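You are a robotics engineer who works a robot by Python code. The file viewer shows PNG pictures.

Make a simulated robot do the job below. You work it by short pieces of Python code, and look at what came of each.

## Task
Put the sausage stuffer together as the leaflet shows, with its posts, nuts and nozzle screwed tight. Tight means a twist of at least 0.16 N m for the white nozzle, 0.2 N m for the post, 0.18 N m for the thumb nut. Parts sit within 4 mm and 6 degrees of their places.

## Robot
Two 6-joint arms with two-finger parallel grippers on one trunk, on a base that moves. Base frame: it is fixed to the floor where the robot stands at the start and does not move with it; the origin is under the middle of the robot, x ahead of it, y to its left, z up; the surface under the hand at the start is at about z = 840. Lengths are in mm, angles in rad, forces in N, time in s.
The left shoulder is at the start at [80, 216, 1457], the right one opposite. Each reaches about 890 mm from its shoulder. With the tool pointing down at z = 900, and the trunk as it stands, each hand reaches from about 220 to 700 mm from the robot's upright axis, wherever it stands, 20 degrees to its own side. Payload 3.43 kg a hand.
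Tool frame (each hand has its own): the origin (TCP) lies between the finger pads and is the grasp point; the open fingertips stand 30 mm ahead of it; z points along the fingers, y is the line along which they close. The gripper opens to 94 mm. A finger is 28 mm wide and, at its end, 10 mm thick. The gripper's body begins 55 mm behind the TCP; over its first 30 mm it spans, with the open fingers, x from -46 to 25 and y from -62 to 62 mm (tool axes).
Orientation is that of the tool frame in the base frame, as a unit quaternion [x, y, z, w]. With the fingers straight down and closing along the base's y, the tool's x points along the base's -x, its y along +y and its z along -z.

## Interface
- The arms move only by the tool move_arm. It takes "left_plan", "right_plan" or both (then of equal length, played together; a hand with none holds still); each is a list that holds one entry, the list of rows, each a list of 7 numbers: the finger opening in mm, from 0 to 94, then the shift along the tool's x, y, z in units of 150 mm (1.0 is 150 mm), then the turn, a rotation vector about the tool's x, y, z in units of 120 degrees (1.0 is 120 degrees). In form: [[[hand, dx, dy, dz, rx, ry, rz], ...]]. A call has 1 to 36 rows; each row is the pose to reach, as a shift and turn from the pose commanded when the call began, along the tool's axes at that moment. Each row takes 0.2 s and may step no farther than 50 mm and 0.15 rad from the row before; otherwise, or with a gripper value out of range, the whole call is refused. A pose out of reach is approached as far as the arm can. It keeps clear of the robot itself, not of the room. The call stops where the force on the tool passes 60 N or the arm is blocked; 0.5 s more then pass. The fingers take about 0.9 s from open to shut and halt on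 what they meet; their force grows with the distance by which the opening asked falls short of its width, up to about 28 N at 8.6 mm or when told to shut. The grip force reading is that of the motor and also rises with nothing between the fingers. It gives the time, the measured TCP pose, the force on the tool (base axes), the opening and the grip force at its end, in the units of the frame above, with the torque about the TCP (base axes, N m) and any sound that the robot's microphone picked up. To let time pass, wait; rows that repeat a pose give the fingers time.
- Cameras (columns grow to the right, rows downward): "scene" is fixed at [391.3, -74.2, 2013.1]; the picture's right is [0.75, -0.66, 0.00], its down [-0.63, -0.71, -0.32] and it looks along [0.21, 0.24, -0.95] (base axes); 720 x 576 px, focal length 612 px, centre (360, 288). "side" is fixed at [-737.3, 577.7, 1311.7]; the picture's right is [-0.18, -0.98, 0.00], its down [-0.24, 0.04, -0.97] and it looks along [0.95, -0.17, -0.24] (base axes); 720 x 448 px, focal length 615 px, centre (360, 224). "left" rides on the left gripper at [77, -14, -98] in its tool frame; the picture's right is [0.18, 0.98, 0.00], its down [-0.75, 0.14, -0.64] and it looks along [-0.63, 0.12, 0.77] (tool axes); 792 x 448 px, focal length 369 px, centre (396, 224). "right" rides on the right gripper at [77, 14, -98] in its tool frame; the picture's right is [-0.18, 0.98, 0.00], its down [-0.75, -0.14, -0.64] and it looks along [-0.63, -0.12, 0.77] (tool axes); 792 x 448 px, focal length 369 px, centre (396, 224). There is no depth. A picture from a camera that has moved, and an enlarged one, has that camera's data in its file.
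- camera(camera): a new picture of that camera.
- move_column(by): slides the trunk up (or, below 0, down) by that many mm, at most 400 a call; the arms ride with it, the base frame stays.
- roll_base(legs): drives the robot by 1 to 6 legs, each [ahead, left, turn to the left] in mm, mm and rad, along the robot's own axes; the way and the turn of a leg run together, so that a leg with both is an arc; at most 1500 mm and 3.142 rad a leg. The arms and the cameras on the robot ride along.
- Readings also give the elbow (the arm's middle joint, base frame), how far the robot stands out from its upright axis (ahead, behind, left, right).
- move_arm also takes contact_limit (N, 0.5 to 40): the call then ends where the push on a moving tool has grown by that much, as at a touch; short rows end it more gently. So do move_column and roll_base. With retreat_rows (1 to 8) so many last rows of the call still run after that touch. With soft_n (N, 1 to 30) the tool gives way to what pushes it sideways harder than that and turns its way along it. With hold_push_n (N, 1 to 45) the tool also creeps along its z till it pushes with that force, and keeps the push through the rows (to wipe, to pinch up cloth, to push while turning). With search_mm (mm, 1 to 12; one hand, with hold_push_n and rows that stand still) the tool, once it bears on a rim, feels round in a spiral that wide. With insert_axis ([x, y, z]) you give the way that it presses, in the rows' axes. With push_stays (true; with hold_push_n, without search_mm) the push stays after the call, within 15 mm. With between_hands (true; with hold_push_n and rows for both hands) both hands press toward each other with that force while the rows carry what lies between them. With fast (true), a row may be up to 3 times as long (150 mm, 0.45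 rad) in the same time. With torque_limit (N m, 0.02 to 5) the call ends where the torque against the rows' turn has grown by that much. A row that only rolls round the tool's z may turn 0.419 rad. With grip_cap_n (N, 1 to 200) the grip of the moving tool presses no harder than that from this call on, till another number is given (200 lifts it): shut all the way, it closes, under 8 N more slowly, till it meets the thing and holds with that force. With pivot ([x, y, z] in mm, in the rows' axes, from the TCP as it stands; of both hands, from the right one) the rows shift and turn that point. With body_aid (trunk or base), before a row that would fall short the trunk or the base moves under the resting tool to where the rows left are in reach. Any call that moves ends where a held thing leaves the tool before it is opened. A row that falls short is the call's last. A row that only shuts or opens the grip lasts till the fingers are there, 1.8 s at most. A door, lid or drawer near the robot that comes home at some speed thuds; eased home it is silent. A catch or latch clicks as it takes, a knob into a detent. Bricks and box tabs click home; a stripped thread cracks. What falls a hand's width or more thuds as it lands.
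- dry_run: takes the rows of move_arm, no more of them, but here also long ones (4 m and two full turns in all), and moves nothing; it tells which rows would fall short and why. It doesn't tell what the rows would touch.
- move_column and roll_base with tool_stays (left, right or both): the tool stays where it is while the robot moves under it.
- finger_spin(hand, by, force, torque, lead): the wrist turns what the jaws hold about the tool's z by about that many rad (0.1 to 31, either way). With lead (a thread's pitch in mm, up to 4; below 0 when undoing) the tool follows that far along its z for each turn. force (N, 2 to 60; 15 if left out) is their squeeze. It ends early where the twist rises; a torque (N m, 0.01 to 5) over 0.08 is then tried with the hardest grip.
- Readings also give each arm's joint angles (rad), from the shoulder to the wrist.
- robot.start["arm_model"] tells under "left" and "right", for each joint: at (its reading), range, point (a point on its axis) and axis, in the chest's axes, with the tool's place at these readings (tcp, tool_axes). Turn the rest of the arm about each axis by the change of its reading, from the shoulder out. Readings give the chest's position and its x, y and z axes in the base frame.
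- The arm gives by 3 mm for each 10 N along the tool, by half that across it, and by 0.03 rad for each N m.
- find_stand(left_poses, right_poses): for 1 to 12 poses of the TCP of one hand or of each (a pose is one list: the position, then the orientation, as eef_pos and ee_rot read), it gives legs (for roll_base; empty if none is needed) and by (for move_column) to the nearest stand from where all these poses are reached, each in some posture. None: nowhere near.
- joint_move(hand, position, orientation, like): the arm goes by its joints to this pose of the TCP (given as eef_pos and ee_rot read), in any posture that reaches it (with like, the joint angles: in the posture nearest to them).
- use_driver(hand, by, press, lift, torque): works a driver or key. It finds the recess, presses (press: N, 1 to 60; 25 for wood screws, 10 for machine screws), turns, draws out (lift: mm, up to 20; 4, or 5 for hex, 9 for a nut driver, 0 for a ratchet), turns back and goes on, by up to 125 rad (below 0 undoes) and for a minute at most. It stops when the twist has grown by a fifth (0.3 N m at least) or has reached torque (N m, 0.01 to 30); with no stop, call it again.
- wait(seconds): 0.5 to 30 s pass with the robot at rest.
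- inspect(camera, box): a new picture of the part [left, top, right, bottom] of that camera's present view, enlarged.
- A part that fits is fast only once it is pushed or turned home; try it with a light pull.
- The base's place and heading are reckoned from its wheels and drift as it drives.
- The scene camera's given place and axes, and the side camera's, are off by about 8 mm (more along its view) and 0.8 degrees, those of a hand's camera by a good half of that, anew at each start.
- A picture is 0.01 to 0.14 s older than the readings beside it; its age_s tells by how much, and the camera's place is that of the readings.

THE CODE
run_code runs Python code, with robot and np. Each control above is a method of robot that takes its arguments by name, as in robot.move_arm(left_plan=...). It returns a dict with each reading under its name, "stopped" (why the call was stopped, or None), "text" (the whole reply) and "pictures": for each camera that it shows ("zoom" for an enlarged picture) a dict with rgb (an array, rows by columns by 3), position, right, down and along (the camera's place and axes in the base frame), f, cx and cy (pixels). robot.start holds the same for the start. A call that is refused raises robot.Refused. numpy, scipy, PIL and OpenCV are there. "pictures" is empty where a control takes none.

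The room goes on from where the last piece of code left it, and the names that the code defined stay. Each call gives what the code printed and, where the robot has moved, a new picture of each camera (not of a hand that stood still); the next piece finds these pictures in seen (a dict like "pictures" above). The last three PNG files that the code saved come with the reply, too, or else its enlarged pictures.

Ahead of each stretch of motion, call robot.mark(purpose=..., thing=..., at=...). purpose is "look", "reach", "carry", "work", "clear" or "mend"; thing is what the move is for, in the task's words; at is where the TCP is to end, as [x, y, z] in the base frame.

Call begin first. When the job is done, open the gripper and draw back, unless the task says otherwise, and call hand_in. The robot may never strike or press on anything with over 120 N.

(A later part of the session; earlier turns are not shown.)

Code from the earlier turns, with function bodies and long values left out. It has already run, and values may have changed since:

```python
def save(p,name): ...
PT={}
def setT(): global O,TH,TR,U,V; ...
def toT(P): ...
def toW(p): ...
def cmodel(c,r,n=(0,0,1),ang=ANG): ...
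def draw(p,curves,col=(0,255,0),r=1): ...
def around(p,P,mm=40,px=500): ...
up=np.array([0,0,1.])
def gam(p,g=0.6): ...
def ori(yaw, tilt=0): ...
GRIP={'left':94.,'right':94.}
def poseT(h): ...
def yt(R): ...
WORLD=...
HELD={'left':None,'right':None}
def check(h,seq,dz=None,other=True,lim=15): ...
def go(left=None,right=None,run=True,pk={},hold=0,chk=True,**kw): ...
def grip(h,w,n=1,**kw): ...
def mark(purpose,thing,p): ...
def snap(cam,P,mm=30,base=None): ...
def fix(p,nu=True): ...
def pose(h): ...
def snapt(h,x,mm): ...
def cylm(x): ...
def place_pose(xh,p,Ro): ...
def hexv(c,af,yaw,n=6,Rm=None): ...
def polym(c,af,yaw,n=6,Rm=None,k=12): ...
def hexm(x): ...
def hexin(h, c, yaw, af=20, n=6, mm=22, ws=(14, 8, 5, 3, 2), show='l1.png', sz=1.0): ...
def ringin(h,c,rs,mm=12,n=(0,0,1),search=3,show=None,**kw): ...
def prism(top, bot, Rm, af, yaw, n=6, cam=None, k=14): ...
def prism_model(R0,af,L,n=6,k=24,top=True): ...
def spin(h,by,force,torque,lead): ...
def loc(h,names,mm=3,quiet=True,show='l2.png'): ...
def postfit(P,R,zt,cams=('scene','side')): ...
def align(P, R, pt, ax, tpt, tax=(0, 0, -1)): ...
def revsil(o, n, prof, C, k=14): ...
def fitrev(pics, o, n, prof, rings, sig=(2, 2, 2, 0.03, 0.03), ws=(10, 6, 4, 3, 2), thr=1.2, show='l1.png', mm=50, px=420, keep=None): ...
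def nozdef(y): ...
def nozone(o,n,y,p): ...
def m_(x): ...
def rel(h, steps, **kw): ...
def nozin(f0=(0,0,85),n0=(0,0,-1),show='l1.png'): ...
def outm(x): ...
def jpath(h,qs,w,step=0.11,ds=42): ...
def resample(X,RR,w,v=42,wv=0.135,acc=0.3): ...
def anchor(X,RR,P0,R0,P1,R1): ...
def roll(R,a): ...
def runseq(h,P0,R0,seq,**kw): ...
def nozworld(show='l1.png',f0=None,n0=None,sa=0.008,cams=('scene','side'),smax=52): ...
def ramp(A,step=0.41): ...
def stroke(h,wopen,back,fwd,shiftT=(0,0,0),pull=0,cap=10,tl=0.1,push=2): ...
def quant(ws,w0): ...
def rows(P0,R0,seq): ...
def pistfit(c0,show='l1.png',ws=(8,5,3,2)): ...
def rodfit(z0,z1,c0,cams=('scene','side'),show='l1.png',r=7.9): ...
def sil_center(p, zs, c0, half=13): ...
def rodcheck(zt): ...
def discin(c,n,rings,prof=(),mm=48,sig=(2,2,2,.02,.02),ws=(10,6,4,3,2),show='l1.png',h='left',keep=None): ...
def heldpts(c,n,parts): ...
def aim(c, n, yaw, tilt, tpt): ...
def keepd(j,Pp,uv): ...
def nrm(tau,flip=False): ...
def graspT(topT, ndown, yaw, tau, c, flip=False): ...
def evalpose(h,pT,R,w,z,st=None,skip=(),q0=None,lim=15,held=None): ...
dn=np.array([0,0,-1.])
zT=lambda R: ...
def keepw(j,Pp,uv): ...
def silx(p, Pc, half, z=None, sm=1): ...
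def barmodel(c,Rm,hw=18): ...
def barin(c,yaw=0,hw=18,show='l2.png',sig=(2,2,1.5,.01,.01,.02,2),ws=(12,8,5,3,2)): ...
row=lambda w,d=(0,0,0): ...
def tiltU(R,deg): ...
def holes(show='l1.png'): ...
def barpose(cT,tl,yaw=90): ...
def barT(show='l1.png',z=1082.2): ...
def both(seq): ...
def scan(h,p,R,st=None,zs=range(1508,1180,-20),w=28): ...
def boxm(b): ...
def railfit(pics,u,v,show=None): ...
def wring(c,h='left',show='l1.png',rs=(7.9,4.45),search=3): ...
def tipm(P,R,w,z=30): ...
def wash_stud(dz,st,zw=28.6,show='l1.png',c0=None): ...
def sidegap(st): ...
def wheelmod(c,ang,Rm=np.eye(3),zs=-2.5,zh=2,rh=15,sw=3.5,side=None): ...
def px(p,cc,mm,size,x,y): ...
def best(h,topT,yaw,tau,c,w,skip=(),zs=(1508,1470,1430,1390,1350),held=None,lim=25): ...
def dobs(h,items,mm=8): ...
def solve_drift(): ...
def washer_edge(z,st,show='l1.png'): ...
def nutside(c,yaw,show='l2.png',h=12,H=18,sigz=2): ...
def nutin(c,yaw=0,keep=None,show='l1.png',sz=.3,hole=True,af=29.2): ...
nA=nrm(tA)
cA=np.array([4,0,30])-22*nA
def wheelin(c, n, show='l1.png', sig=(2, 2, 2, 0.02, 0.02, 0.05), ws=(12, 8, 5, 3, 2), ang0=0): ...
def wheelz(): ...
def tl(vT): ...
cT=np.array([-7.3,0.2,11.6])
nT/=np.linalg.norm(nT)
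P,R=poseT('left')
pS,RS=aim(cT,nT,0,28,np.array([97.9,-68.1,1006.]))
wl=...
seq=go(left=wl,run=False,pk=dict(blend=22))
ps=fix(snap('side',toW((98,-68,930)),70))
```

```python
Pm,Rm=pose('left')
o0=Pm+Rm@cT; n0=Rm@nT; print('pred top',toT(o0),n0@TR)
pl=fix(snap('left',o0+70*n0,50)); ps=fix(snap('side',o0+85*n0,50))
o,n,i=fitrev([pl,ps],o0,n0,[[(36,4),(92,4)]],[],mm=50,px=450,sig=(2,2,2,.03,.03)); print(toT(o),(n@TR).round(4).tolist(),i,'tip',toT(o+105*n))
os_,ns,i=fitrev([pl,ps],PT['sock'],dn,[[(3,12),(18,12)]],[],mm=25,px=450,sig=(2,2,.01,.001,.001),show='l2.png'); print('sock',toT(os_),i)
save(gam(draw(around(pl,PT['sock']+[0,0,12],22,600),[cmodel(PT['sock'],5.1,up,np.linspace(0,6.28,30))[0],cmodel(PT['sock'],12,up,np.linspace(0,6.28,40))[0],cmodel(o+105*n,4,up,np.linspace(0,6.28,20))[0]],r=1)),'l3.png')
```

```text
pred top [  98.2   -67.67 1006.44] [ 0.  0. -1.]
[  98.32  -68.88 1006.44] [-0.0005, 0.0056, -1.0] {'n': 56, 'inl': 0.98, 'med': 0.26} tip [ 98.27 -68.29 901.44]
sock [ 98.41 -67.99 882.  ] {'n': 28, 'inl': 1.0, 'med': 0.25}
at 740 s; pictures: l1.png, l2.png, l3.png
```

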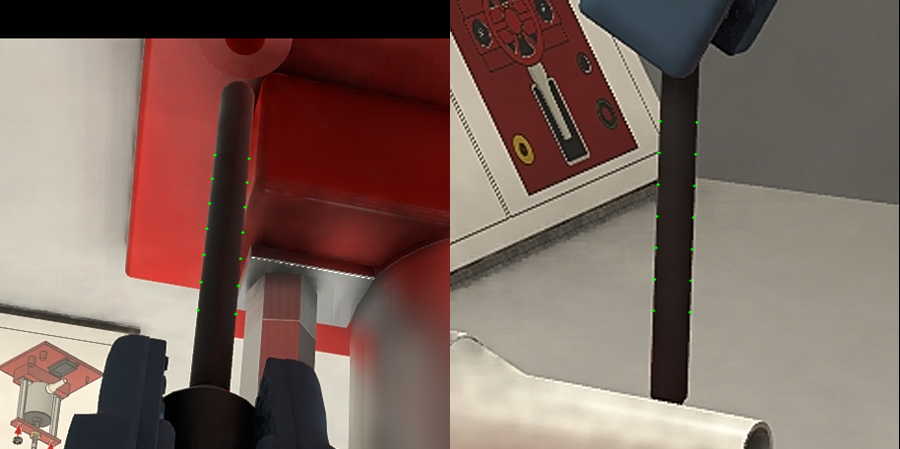

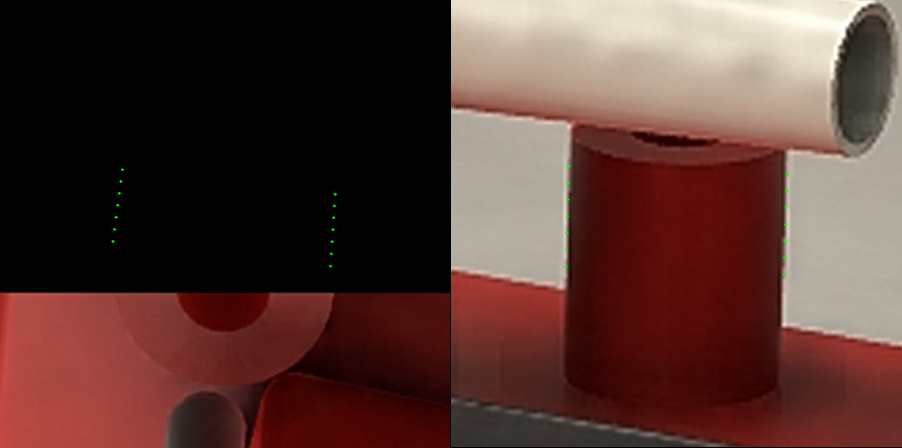

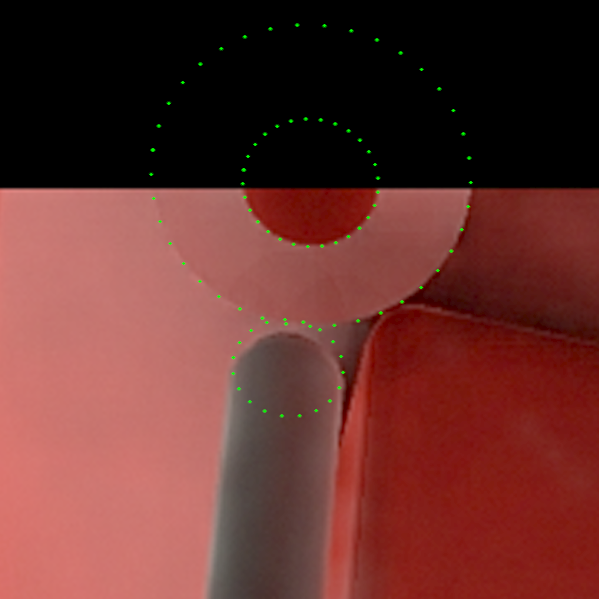

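```python
P,R=poseT('left'); Rr=pose('left')[1]
d=np.array([-0.3,0.25,0])
mark('carry','tamper',P+d-[0,0,47])
st=[(8,*tl(d*min(1,z/10)-[0,0,z])) for z in (5,10,14,17,20,23,27,32,37,41,44,47,49,51,53)]
r=rel('left',st,contact_limit=6)
print(poseT('left')[0]-P)
ps=fix(snap('side',toW((98,-68,920)),70)); save(ps,'l3.png'); save(snapt('left',cT+60*nT,60),'l1.png')
```

```text
t 743.9 stopped stopped in row 15 (left hand): the force on the tool changed by as much as was asked; the commanded pose now lies on the row's line, as far along as the tool got chest z 1388.0 ["left joints allow a turn about the tool's z of: [3.84, -2.094]", "stopped in row 15 (left hand): the force on the tool changed by as much as was asked; the commanded pose now lies on the row's line, as far along as the tool got"]
  left [ 97.09 -78.03 966.7 ] ytr [ 0.18 28.33  0.04] F [ 0.35 -0.36  1.4 ] M [ 0.05 -0.02  0.02] w 18.5 gf 20.9 q [-0.61  0.61  1.18 -0.4  -1.5   0.93]
[ -1.23   1.2  -47.25]
at 744 s; pictures: scene, left, side, l3.png, l1.png
```

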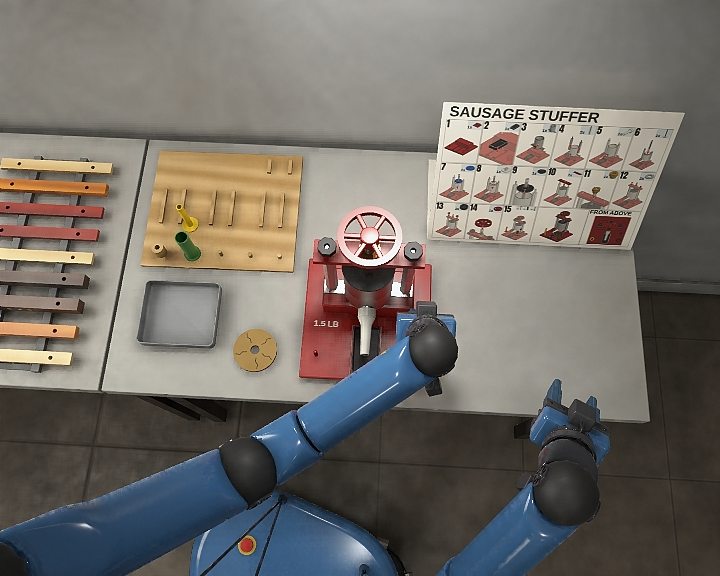

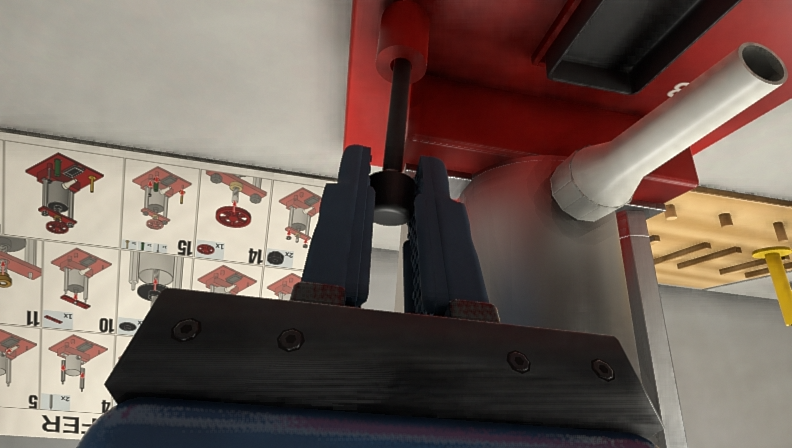

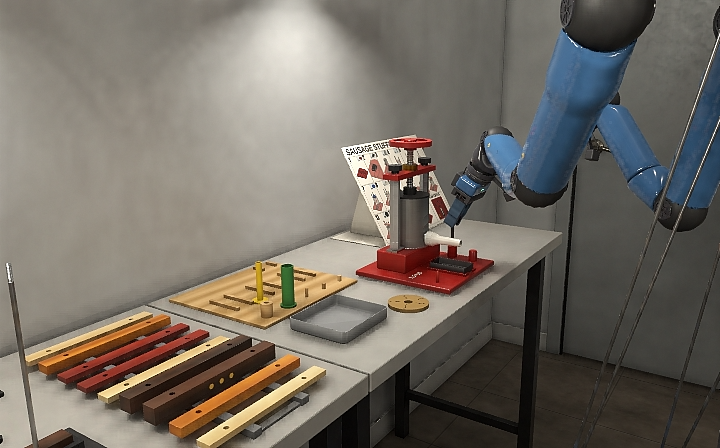

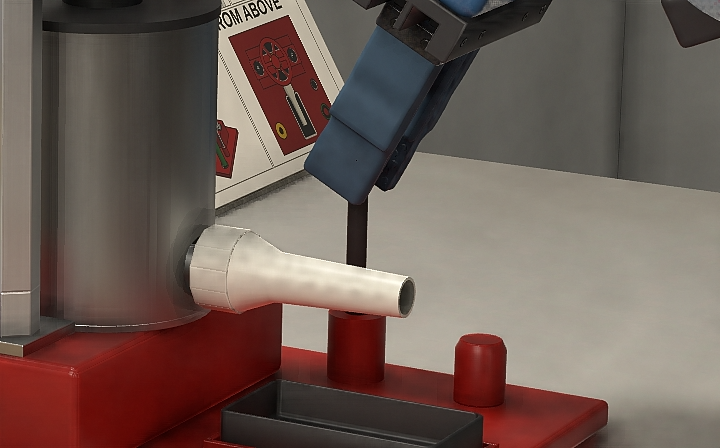

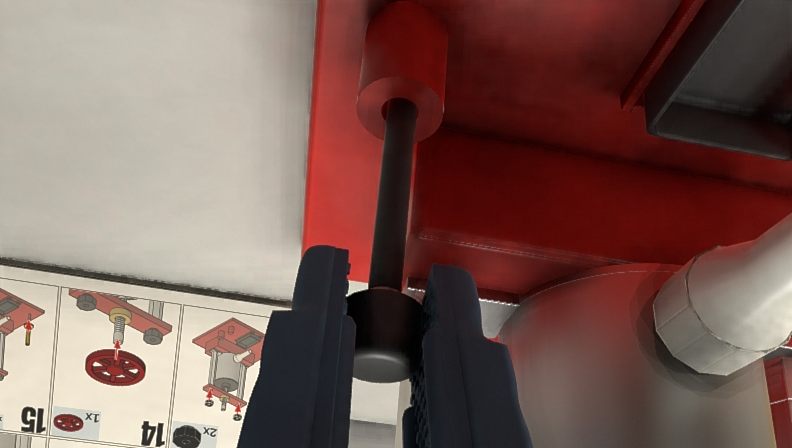

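```python
HELD['left']=None
WORLD['tamp']=('c',97.9,-68.1,10.5,940,960); WORLD['tamps']=('c',97.9,-68.1,4.5,880,940)
gG,RG=graspT(toT(PT['grn']),dn,0,28,cA); print(gG,evalpose('left',gG,RG,40,1388,lim=30))
for y in (0,-15,-30):
    p,R=aim(cA,nA,y,28,np.array([94.8,-125.2,939.3])); print(y,evalpose('left',p,R,40,1388,lim=30),evalpose('left',p+[0,0,38],R,26,1388,lim=30))
P,R=poseT('left')
wl=[(P+[0,-8,22],None,36,20),(P+[-25,-45,48],None,38),((-150,-120,1020),ori(0,32),40),((-340,10,1005),RG,40),(gG+[0,-9,34],RG,40,25)]
g0=GRIP['left']; GRIP['left']=36
seq=go(left=wl,run=False,pk=dict(blend=40)); GRIP['left']=g0
```

```text
[-366.13   63.48  937.14] (np.float64(0.0), np.float64(0.61), array([ 0.37,  0.32,  1.56,  0.01, -1.39, -0.02]), {'grn': 7.0})
0 (np.float64(0.0), np.float64(0.46), array([-0.69,  0.5 ,  1.31, -0.42, -1.55,  0.99]), {}) (np.float64(0.0), np.float64(0.36), array([-0.69,  0.52,  1.4 , -0.42, -1.65,  0.95]), {})
-15 (np.float64(0.0), np.float64(0.53), array([-0.66,  0.43,  1.42, -0.32, -1.48,  0.71]), {}) (np.float64(0.0), np.float64(0.42), array([-0.66,  0.46,  1.5 , -0.32, -1.58,  0.68]), {'tamp': 29.8})
-30 (np.float64(0.0), np.float64(0.58), array([-0.61,  0.39,  1.49, -0.2 , -1.43,  0.42]), {'tamp': 28.4}) (np.float64(0.0), np.float64(0.47), array([-0.61,  0.41,  1.57, -0.2 , -1.53,  0.4 ]), {'tamp': 25.0})
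left 18 rows; ikerr 0.0 margins [1.23 1.23 0.43 2.45 0.23 2.08] qend [ 0.37  0.32  1.67  0.01 -1.5  -0.02] near {'tamp': (6.5, 1), 'tamps': (13.5, 0), 'grn': (13.9, 17)}
every row is in reach
at 744 s; pictures: scene, side
```

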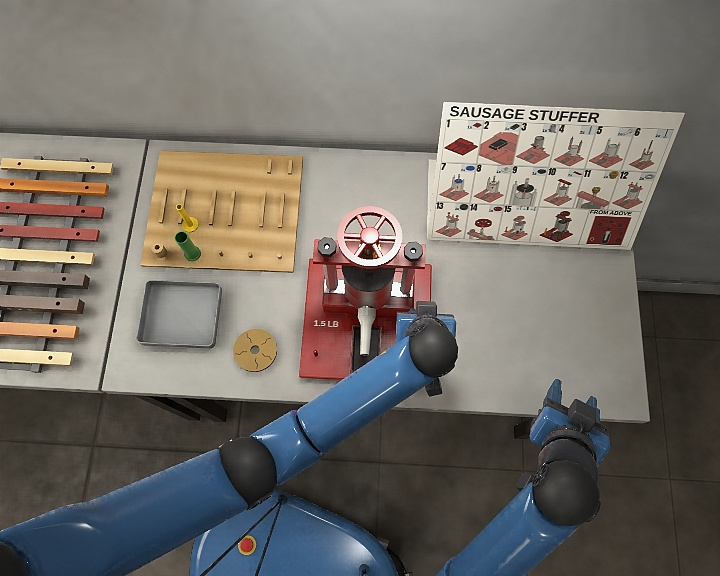

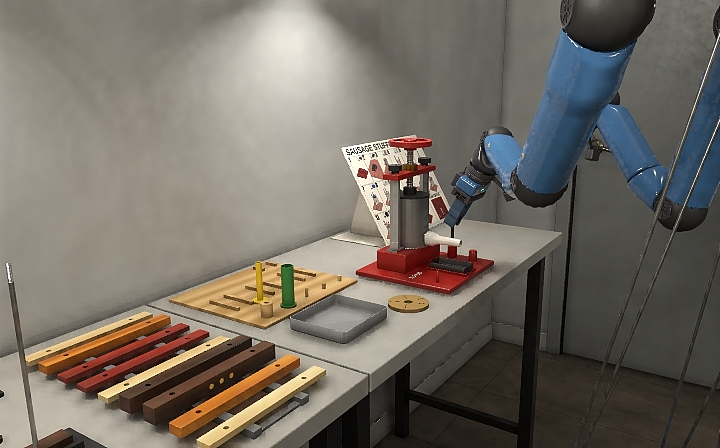

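```python
mark('clear','tamper',P+[0,-16,34])
r=grip('left',38)
P,R=poseT('left')
wl=[(P+[0,-18,36],None,38,22),(P+[-35,-45,52],None,38),((-150,-120,1020),ori(0,32),40),((-340,10,1005),RG,40),(gG+[0,-9,34],RG,40,25)]
mark('reach','green nozzle',gG)
r=go(left=wl,pk=dict(blend=40))
Pm,Rm=loc('left',['yel','grn'])
ps=fix(snap('side',toW((98,-68,920)),70)); save(ps,'l3.png')
```

```text
t 744.7 stopped None chest z 1388.1 ["left joints allow a turn about the tool's z of: [3.84, -2.094]"]
  left [ 97.44 -78.67 966.3 ] ytr [ 0.2  28.38  0.14] F [-0.35 -0.07 -0.2 ] M [-0.02 -0.02  0.  ] w 38.2 gf 0.1 q [-0.61  0.61  1.18 -0.4  -1.5   0.93]
left 18 rows; ikerr 0.0 margins [1.23 1.23 0.42 2.45 0.22 2.08] qend [ 0.37  0.32  1.67  0.01 -1.5  -0.02] near {'tamp': (8.5, 0), 'grn': (13.9, 17)}
t 749.1 stopped None chest z 1388.1 ["left joints allow a turn about the tool's z of: [2.967, -2.967]"]
  left [-365.56   55.69  972.6 ] ytr [ 0.08 28.22 -0.15] F [ 0.21 -0.36 -0.2 ] M [0.01 0.02 0.  ] w 40.4 gf 0.1 q [ 0.37  0.33  1.67  0.01 -1.5  -0.02]
loc ['yel', 'grn'] err mm [-0.  -0.  -0.   0.1] -> [-365.39   55.42  970.69] [-0.   28.19 -0.09]
at 749 s; pictures: scene, left, side, l2.png, l3.png
```

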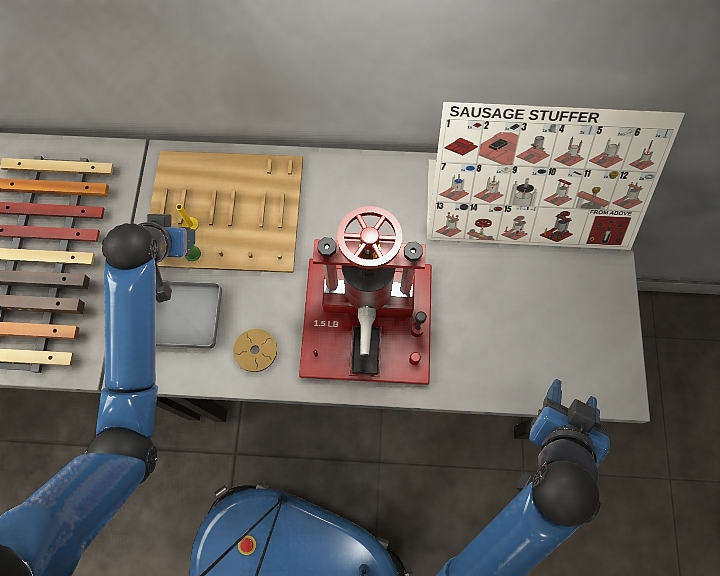

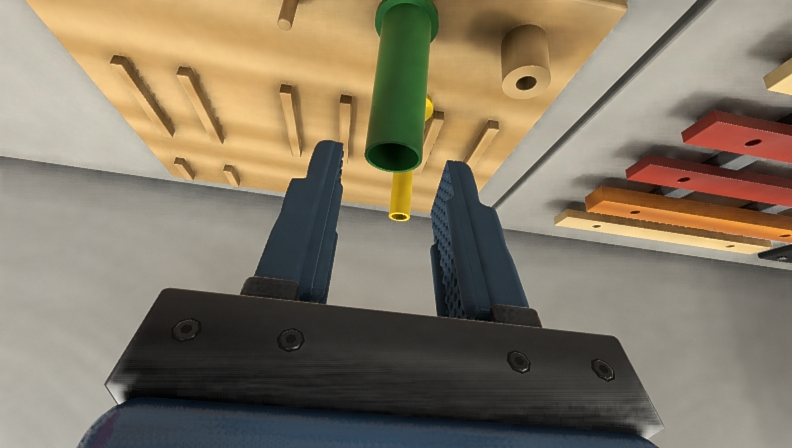

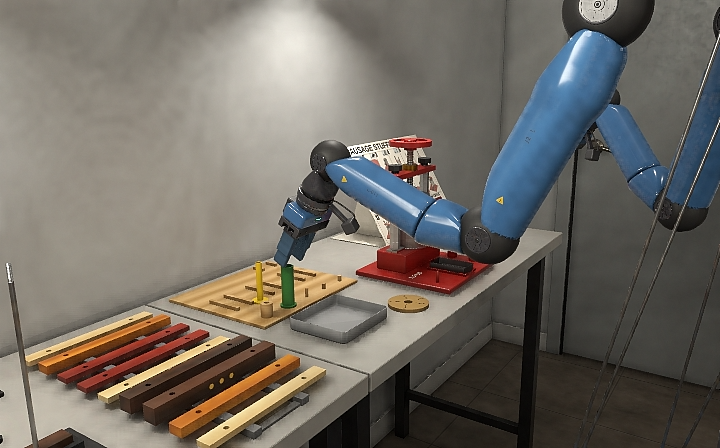

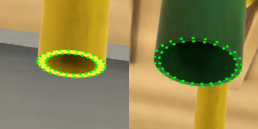

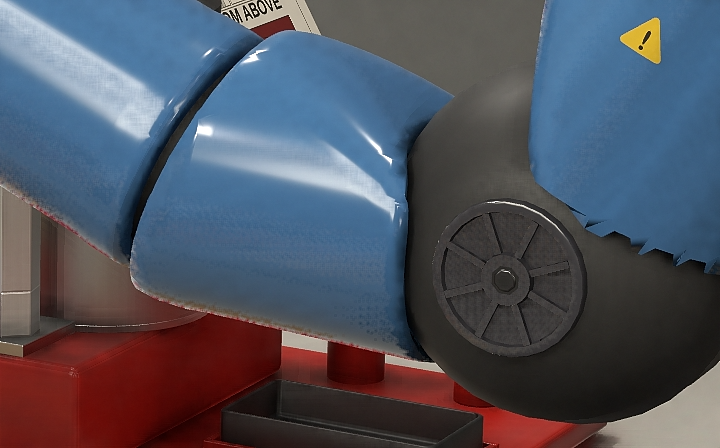

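```python
cG=cA-6*nA
gG,RG=graspT(toT(PT['grn']),dn,0,28,cG); print(cG,gG)
r=go(left=[(gG,RG,40,25)])
Pm,Rm=loc('left',['yel','grn'])
PG=[[(8,13),(72,13)]]
c1,n1=discin(cG,nA,[(0,13,0),(0,11.5,0)],PG,mm=55)
```

```text
[-9.15  0.    5.28] [-366.13   63.48  931.14]
left 4 rows; ikerr 0.0 margins [1.5  1.47 0.91 2.85 0.53 2.98] qend [ 0.37  0.32  1.54  0.01 -1.37 -0.02] near {'grn': (6.6, 1)}
t 750.3 stopped None chest z 1388.1 ["left joints allow a turn about the tool's z of: [2.967, -2.967]"]
  left [-366.81   62.15  930.3 ] ytr [-0.04 28.18  0.41] F [ 0.    0.42 -0.2 ] M [-0.02  0.01  0.02] w 40.4 gf 0.0 q [ 0.37  0.32  1.54  0.   -1.37 -0.02]
loc ['yel', 'grn'] err mm [-0.1 -0.   0.1  0. ] -> [-366.18   63.14  930.21] [ 0.1  28.04  0.28]
in tool [-11.38   0.09   6.37] axis [0.479, -0.008, 0.878] {'n': 148, 'inl': 0.78, 'med': 0.35}
at 750 s; pictures: scene, left, side, l2.png, l1.png
```

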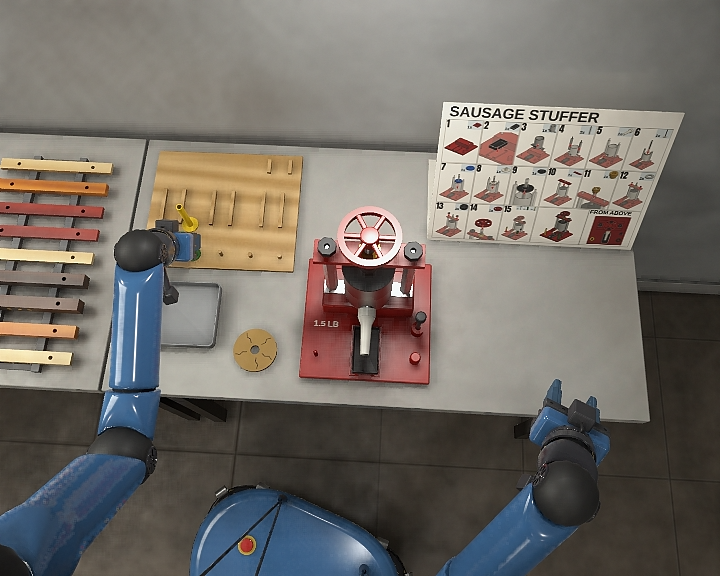

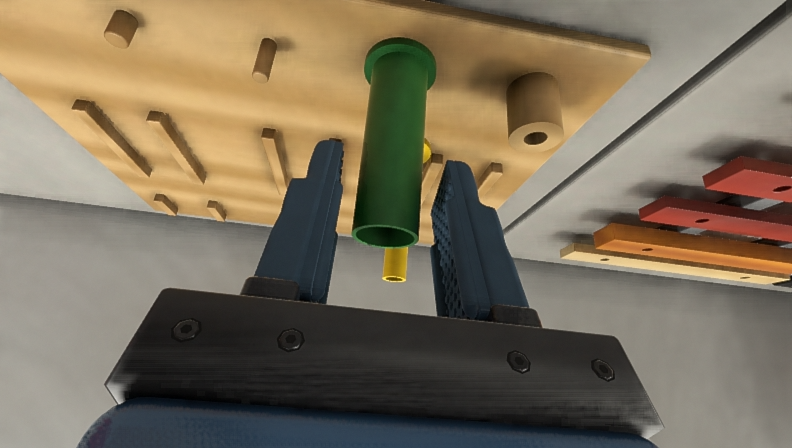

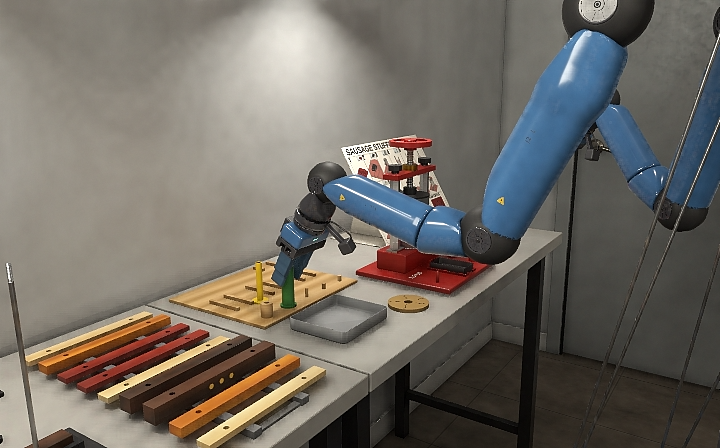

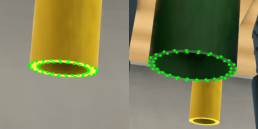

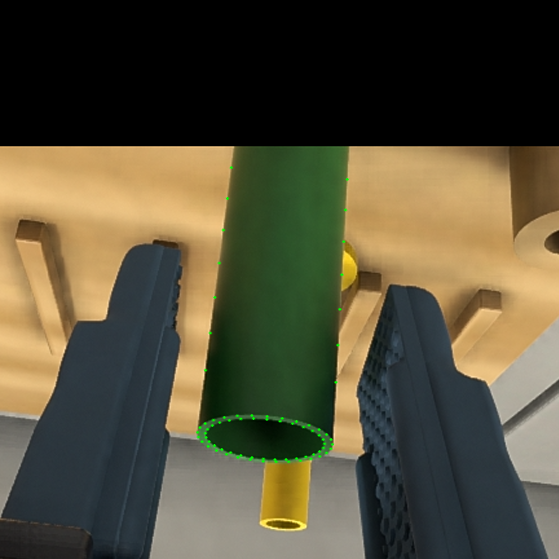

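```python
r=grip('left',14,grip_cap_n=7)
r=grip('left',14,grip_cap_n=18)
Pm,Rm=loc('left',['yel'],show=None)
pl=fix(snap('left',PT['grn']+[0,0,-50],50)); ps=fix(snap('side',PT['grn']+[0,0,-60],50))
o,n,i=fitrev([pl,ps],PT['grn'],dn,[[(42,12.85),(76,12.85)]],[(85,18,1),(81,18,1)],mm=50,px=450); print(toT(o),n@TR,i)
cG=Rm.T@(o-Pm); nG=Rm.T@n; print(cG,nG)
for k in('grn','grnf'): WORLD.pop(k,None)
WORLD['bpeg']=('c',-366.1,74,11,845,876)
HELD['left']=heldpts(cG,nG,[(13,0,81),(18,81,85)])
P,R=poseT('left')
pS,RS=aim(cG,nG,-5,28,np.array([94.8,-125.15,880.5+85+12])); print(pS,yt(RS))
wl=[(P+[0,0,60],None,14,16),((-320,-20,1012),ori(0,30),14),((-50,-170,1052),ori(-4,35),14),((85,-160,1040),ori(-5,30),14),(pS,RS,14,25)]
seq=go(left=wl,run=False,pk=dict(blend=22)); _=check('left',seq['left'][5:],lim=40)
```

```text
t 752.0 stopped None chest z 1388.1 ["left joints allow a turn about the tool's z of: [2.967, -2.967]"]
  left [-366.22   63.27  932.4 ] ytr [-0.06 27.85 -0.09] F [ 0.14 -0.43  3.6 ] M [-0.   -0.1  -0.01] w 25.8 gf 6.6 q [ 0.37  0.32  1.54  0.01 -1.38 -0.02]
t 752.3 stopped None chest z 1389.3 ["left joints allow a turn about the tool's z of: [2.967, -2.967]"]
  left [-366.29   63.2   932.4 ] ytr [-0.06 27.85 -0.09] F [-0.21  0.78  3.  ] M [-0.01  0.06 -0.06] w 25.8 gf 16.4 q [ 0.37  0.32  1.54  0.01 -1.38 -0.02]
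loc ['yel'] err mm [-0. -0.] -> [-366.41   63.21  930.68] [-0.03 28.    0.04]
[-366.74   69.48  931.52] [ 0.    0.07 -1.  ] {'n': 176, 'inl': 0.73, 'med': 0.34}
[-5.93  0.33  2.2 ] [ 0.41 -0.    0.91]
[  94.58 -131.47  977.08] [-5.01 24.14  0.25]
left 22 rows; ikerr 0.0 margins [1.15 1.24 0.38 2.39 0.17 2.16] qend [-0.65  0.52  1.38 -0.33 -1.64  0.85] near {'table': (13.9, 0), 'board': (7.2, 0), 'bpeg': (1.0, 0), 'gpeg': (12.5, 21)}
every row is in reach
left 17 rows; ikerr 0.0 margins [1.15 1.24 0.38 2.39 0.17 2.16] qend [-0.65  0.52  1.38 -0.33 -1.64  0.85] near {'nozzle': (33.4, 11), 'gpeg': (12.5, 16), 'sock': (29.3, 16), 'tamp': (28.2, 16), 'tamps': (35.2, 16), 'plate': (38.0, 16)}
at 752 s; pictures: scene, left, side, l1.png
```

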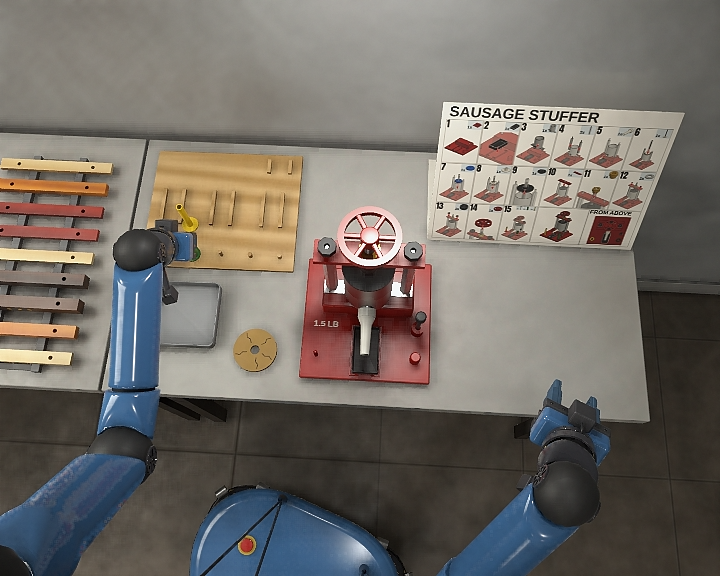

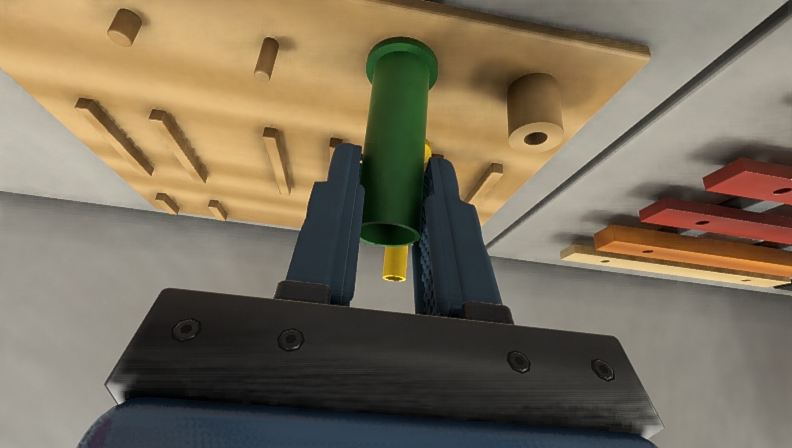

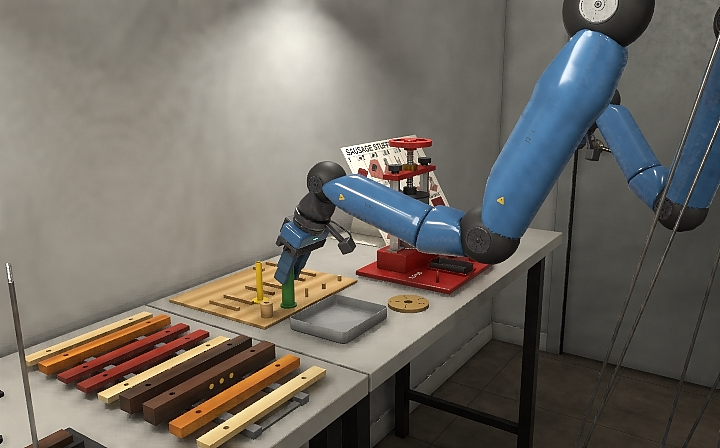

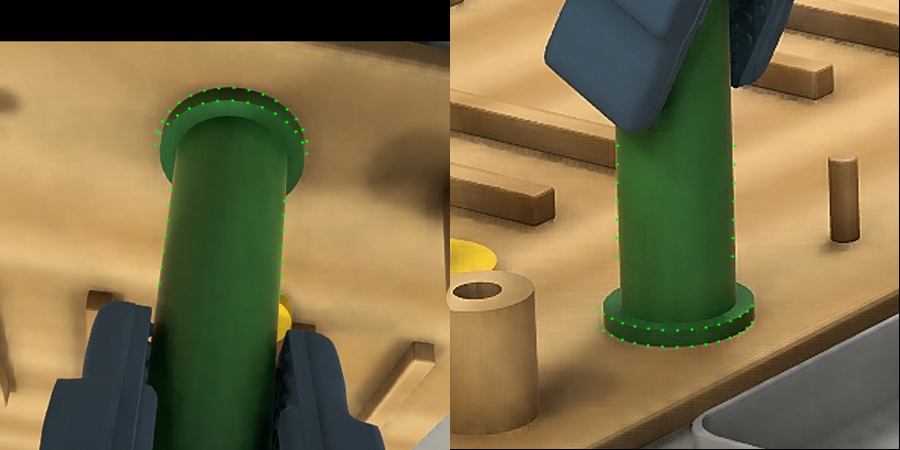

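```python
pl=fix(snap('left',PT['grn']+[0,0,-35],62))
for rt,rf in ((13,17.5),(12.8,17.2),(13,17)):
    o,n,i=fitrev([pl,ps],PT['grn'],dn,[[(42,rt),(76,rt)]],[(85,rf,1),(81,rf,1),(0,rt,1)],mm=56,px=560,sig=(2,2,2,.02,.02)); print(rt,rf,toT(o),(n@TR).round(3).tolist(),i)
```

```text
13 17.5 [-366.4    72.14  931.18] [-0.0, 0.027, -1.0] {'n': 214, 'inl': 0.71, 'med': 0.38}
12.8 17.2 [-366.49   72.01  931.11] [-0.0, 0.025, -1.0] {'n': 214, 'inl': 0.84, 'med': 0.27}
13 17 [-366.43   72.54  930.93] [-0.001, 0.017, -1.0] {'n': 214, 'inl': 0.82, 'med': 0.3}
at 752 s; pictures: l1.png
```

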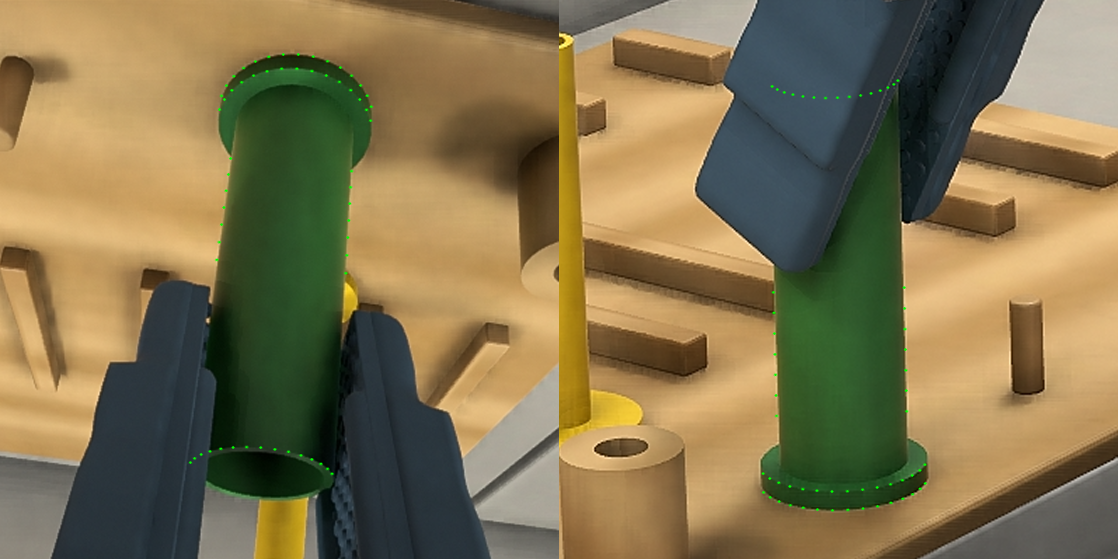

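```python
o,n,i=fitrev([pl,ps],PT['grn'],dn,[[(42,12.8),(76,12.8)]],[(85,17,1),(81,17,1),(0,12.8,1)],mm=56,px=560,sig=(2,2,2,.004,.004),show=None); print(toT(o),(n@TR).round(3).tolist(),i)
cG=Rm.T@(o-Pm); nG=Rm.T@n; print(cG,nG)
HELD['left']=heldpts(cG,nG,[(13,0,81),(17,81,85)])
P,R=poseT('left')
pS,RS=aim(cG,nG,-5,28,np.array([94.8,-125.15,880.5+85+12])); print(pS,yt(RS))
wl=[(P+[0,0,62],None,14,16),((-320,-20,1012),ori(0,30),14),((-50,-170,1052),ori(-4,35),14),((85,-160,1040),ori(-5,30),14),(pS,RS,14,25)]
mark('carry','green nozzle',pS-[0,0,38])
r=go(left=wl,pk=dict(blend=22))
Pm,Rm=pose('left'); o0=Pm+Rm@cG; n0=Rm@nG
pl=fix(snap('left',o0+60*n0,50)); ps=fix(snap('side',o0+85*n0,50))
save(pl,'l2.png'); save(ps,'l3.png')
```

```text
[-366.51   72.25  930.98] [0.0, 0.02, -1.0] {'n': 213, 'inl': 0.89, 'med': 0.2}
[-8.12  0.1   3.97] [ 0.45 -0.    0.89]
[  94.11 -134.17  977.37] [-5.   26.86  0.05]
left 22 rows; ikerr 0.0 margins [1.16 1.24 0.38 2.39 0.17 2.14] qend [-0.67  0.5   1.41 -0.37 -1.62  0.86] near {'table': (14.1, 0), 'board': (7.4, 0), 'bpeg': (1.4, 0), 'gpeg': (12.0, 21)}
t 757.2 stopped None chest z 1389.3 ["left joints allow a turn about the tool's z of: [3.84, -2.094]"]
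  left [  93.13 -133.84  979.  ] ytr [-5.04 26.86  0.24] F [-0.35  0.07  0.4 ] M [ 0.01  0.01 -0.01] w 25.3 gf 15.6 q [-0.67  0.5   1.42 -0.37 -1.62  0.85]
at 757 s; pictures: scene, left, side, l2.png, l3.png
```

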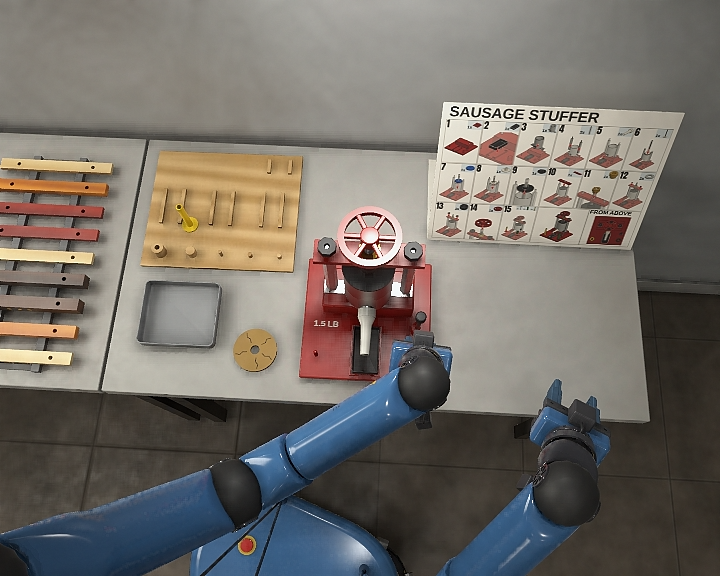

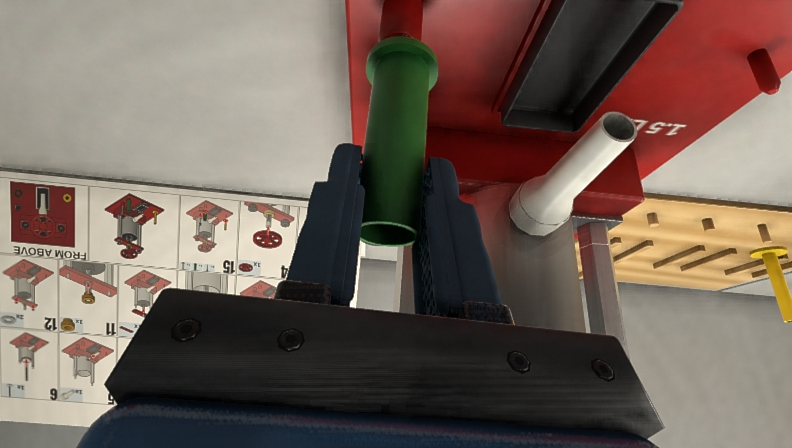

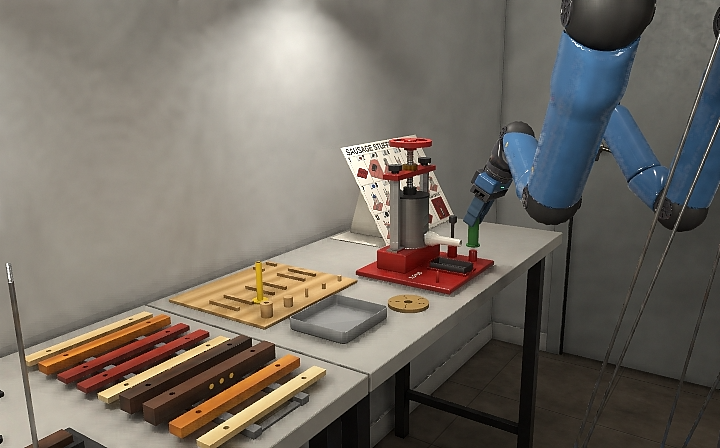

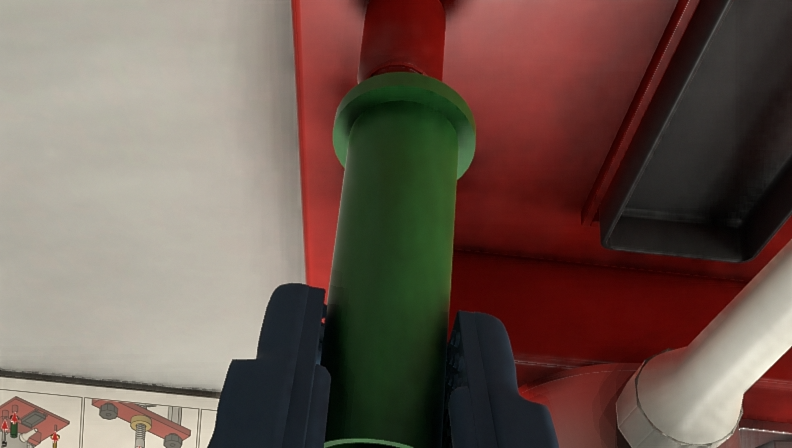

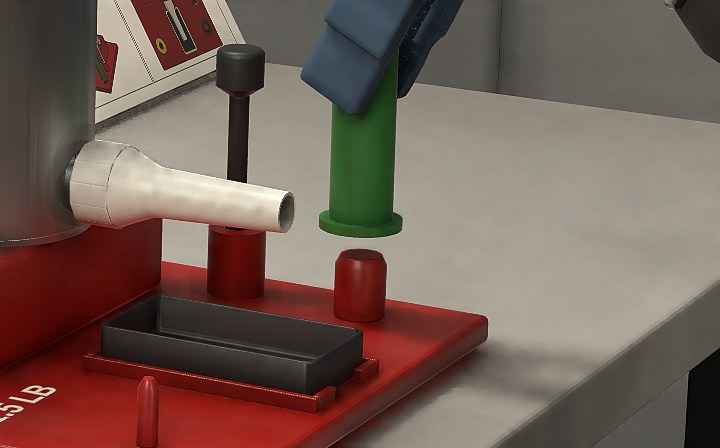

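```python
pl=fix(snap('left',o0+50*n0,66))
o,n,i=fitrev([pl,ps],o0,n0,[[(40,12.8),(76,12.8)]],[(85,17,1),(81,17,1)],mm=50,px=500,sig=(2,2,2,.02,.02)); print('top',toT(o),(n@TR).round(3).tolist(),i,'foot',toT(o+85*n))
for rp in (10.2,10.5):
    op,np_,i=fitrev([pl,ps],PT['gpeg'],dn,[[(6,rp),(22,rp)]],[],mm=25,px=450,sig=(2,2,.01,.001,.001),show='l2.png'); print('peg',toT(op),i)
```

```text
top [  92.9  -125.12  977.39] [0.006, 0.006, -1.0] {'n': 176, 'inl': 0.89, 'med': 0.28} foot [  93.4  -124.59  892.39]
peg [  95.67 -124.88  880.51] {'n': 56, 'inl': 0.98, 'med': 0.38}
peg [  95.72 -124.82  880.51] {'n': 56, 'inl': 1.0, 'med': 0.45}
at 757 s; pictures: l1.png, l2.png
```

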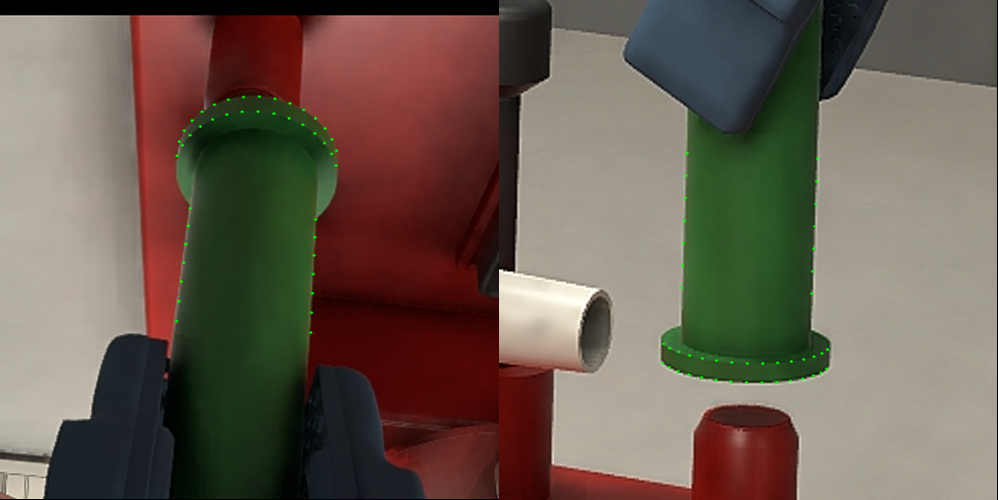

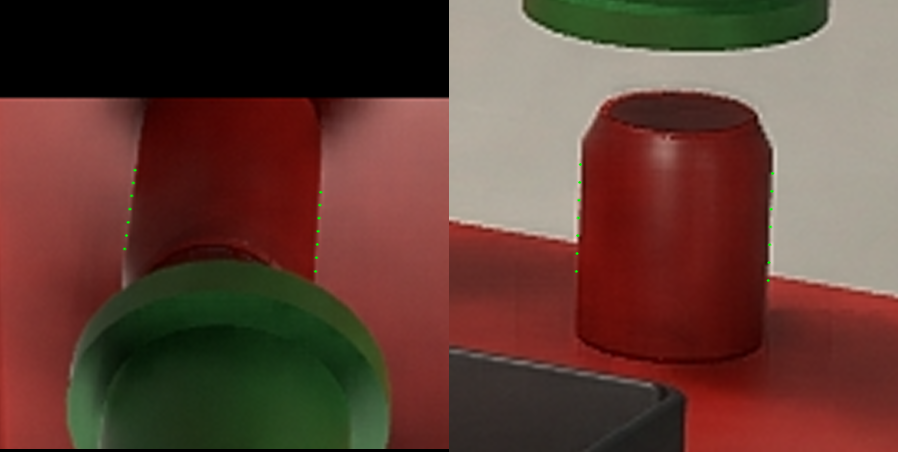

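```python
P,R=poseT('left'); Rr=pose('left')[1]
d=np.array([2.3,-0.6,0])
mark('carry','green nozzle',P+d-[0,0,38])
st=[(14,*tl(d*min(1,z/6)-[0,0,z])) for z in (3,6,9,12,15,18,22,27,32,35,38,40,42,44,46)]
r=rel('left',st,contact_limit=7)
print(poseT('left')[0]-P)
Pm,Rm=pose('left'); o0=Pm+Rm@cG; n0=Rm@nG
pl=fix(snap('left',o0+50*n0,66)); ps=fix(snap('side',o0+60*n0,50))
o,n,i=fitrev([pl,ps],o0,n0,[[(40,12.8),(76,12.8)]],[(85,17,1),(81,17,1)],mm=50,px=500,sig=(2,2,2,.02,.02)); print('top',toT(o),(n@TR).round(3).tolist(),i,'foot',toT(o+85*n))
```

```text
t 760.5 stopped stopped in row 14 (left hand): the force on the tool changed by as much as was asked; the commanded pose now lies on the row's line, as far along as the tool got chest z 1389.7 ["left joints allow a turn about the tool's z of: [3.84, -2.094]", "stopped in row 14 (left hand): the force on the tool changed by as much as was asked; the commanded pose now lies on the row's line, as far along as the tool got"]
  left [  96.65 -134.88  941.4 ] ytr [-5.01 26.99  0.2 ] F [-0.92  0.22  1.6 ] M [0.11 0.03 0.01] w 25.3 gf 16.1 q [-0.68  0.49  1.32 -0.38 -1.52  0.9 ]
[  2.9   -1.   -37.76]
top [  95.94 -127.14  939.39] [-0.004, 0.027, -1.0] {'n': 176, 'inl': 0.93, 'med': 0.31} foot [  95.64 -124.85  854.42]
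at 760 s; pictures: scene, left, side, l1.png
```

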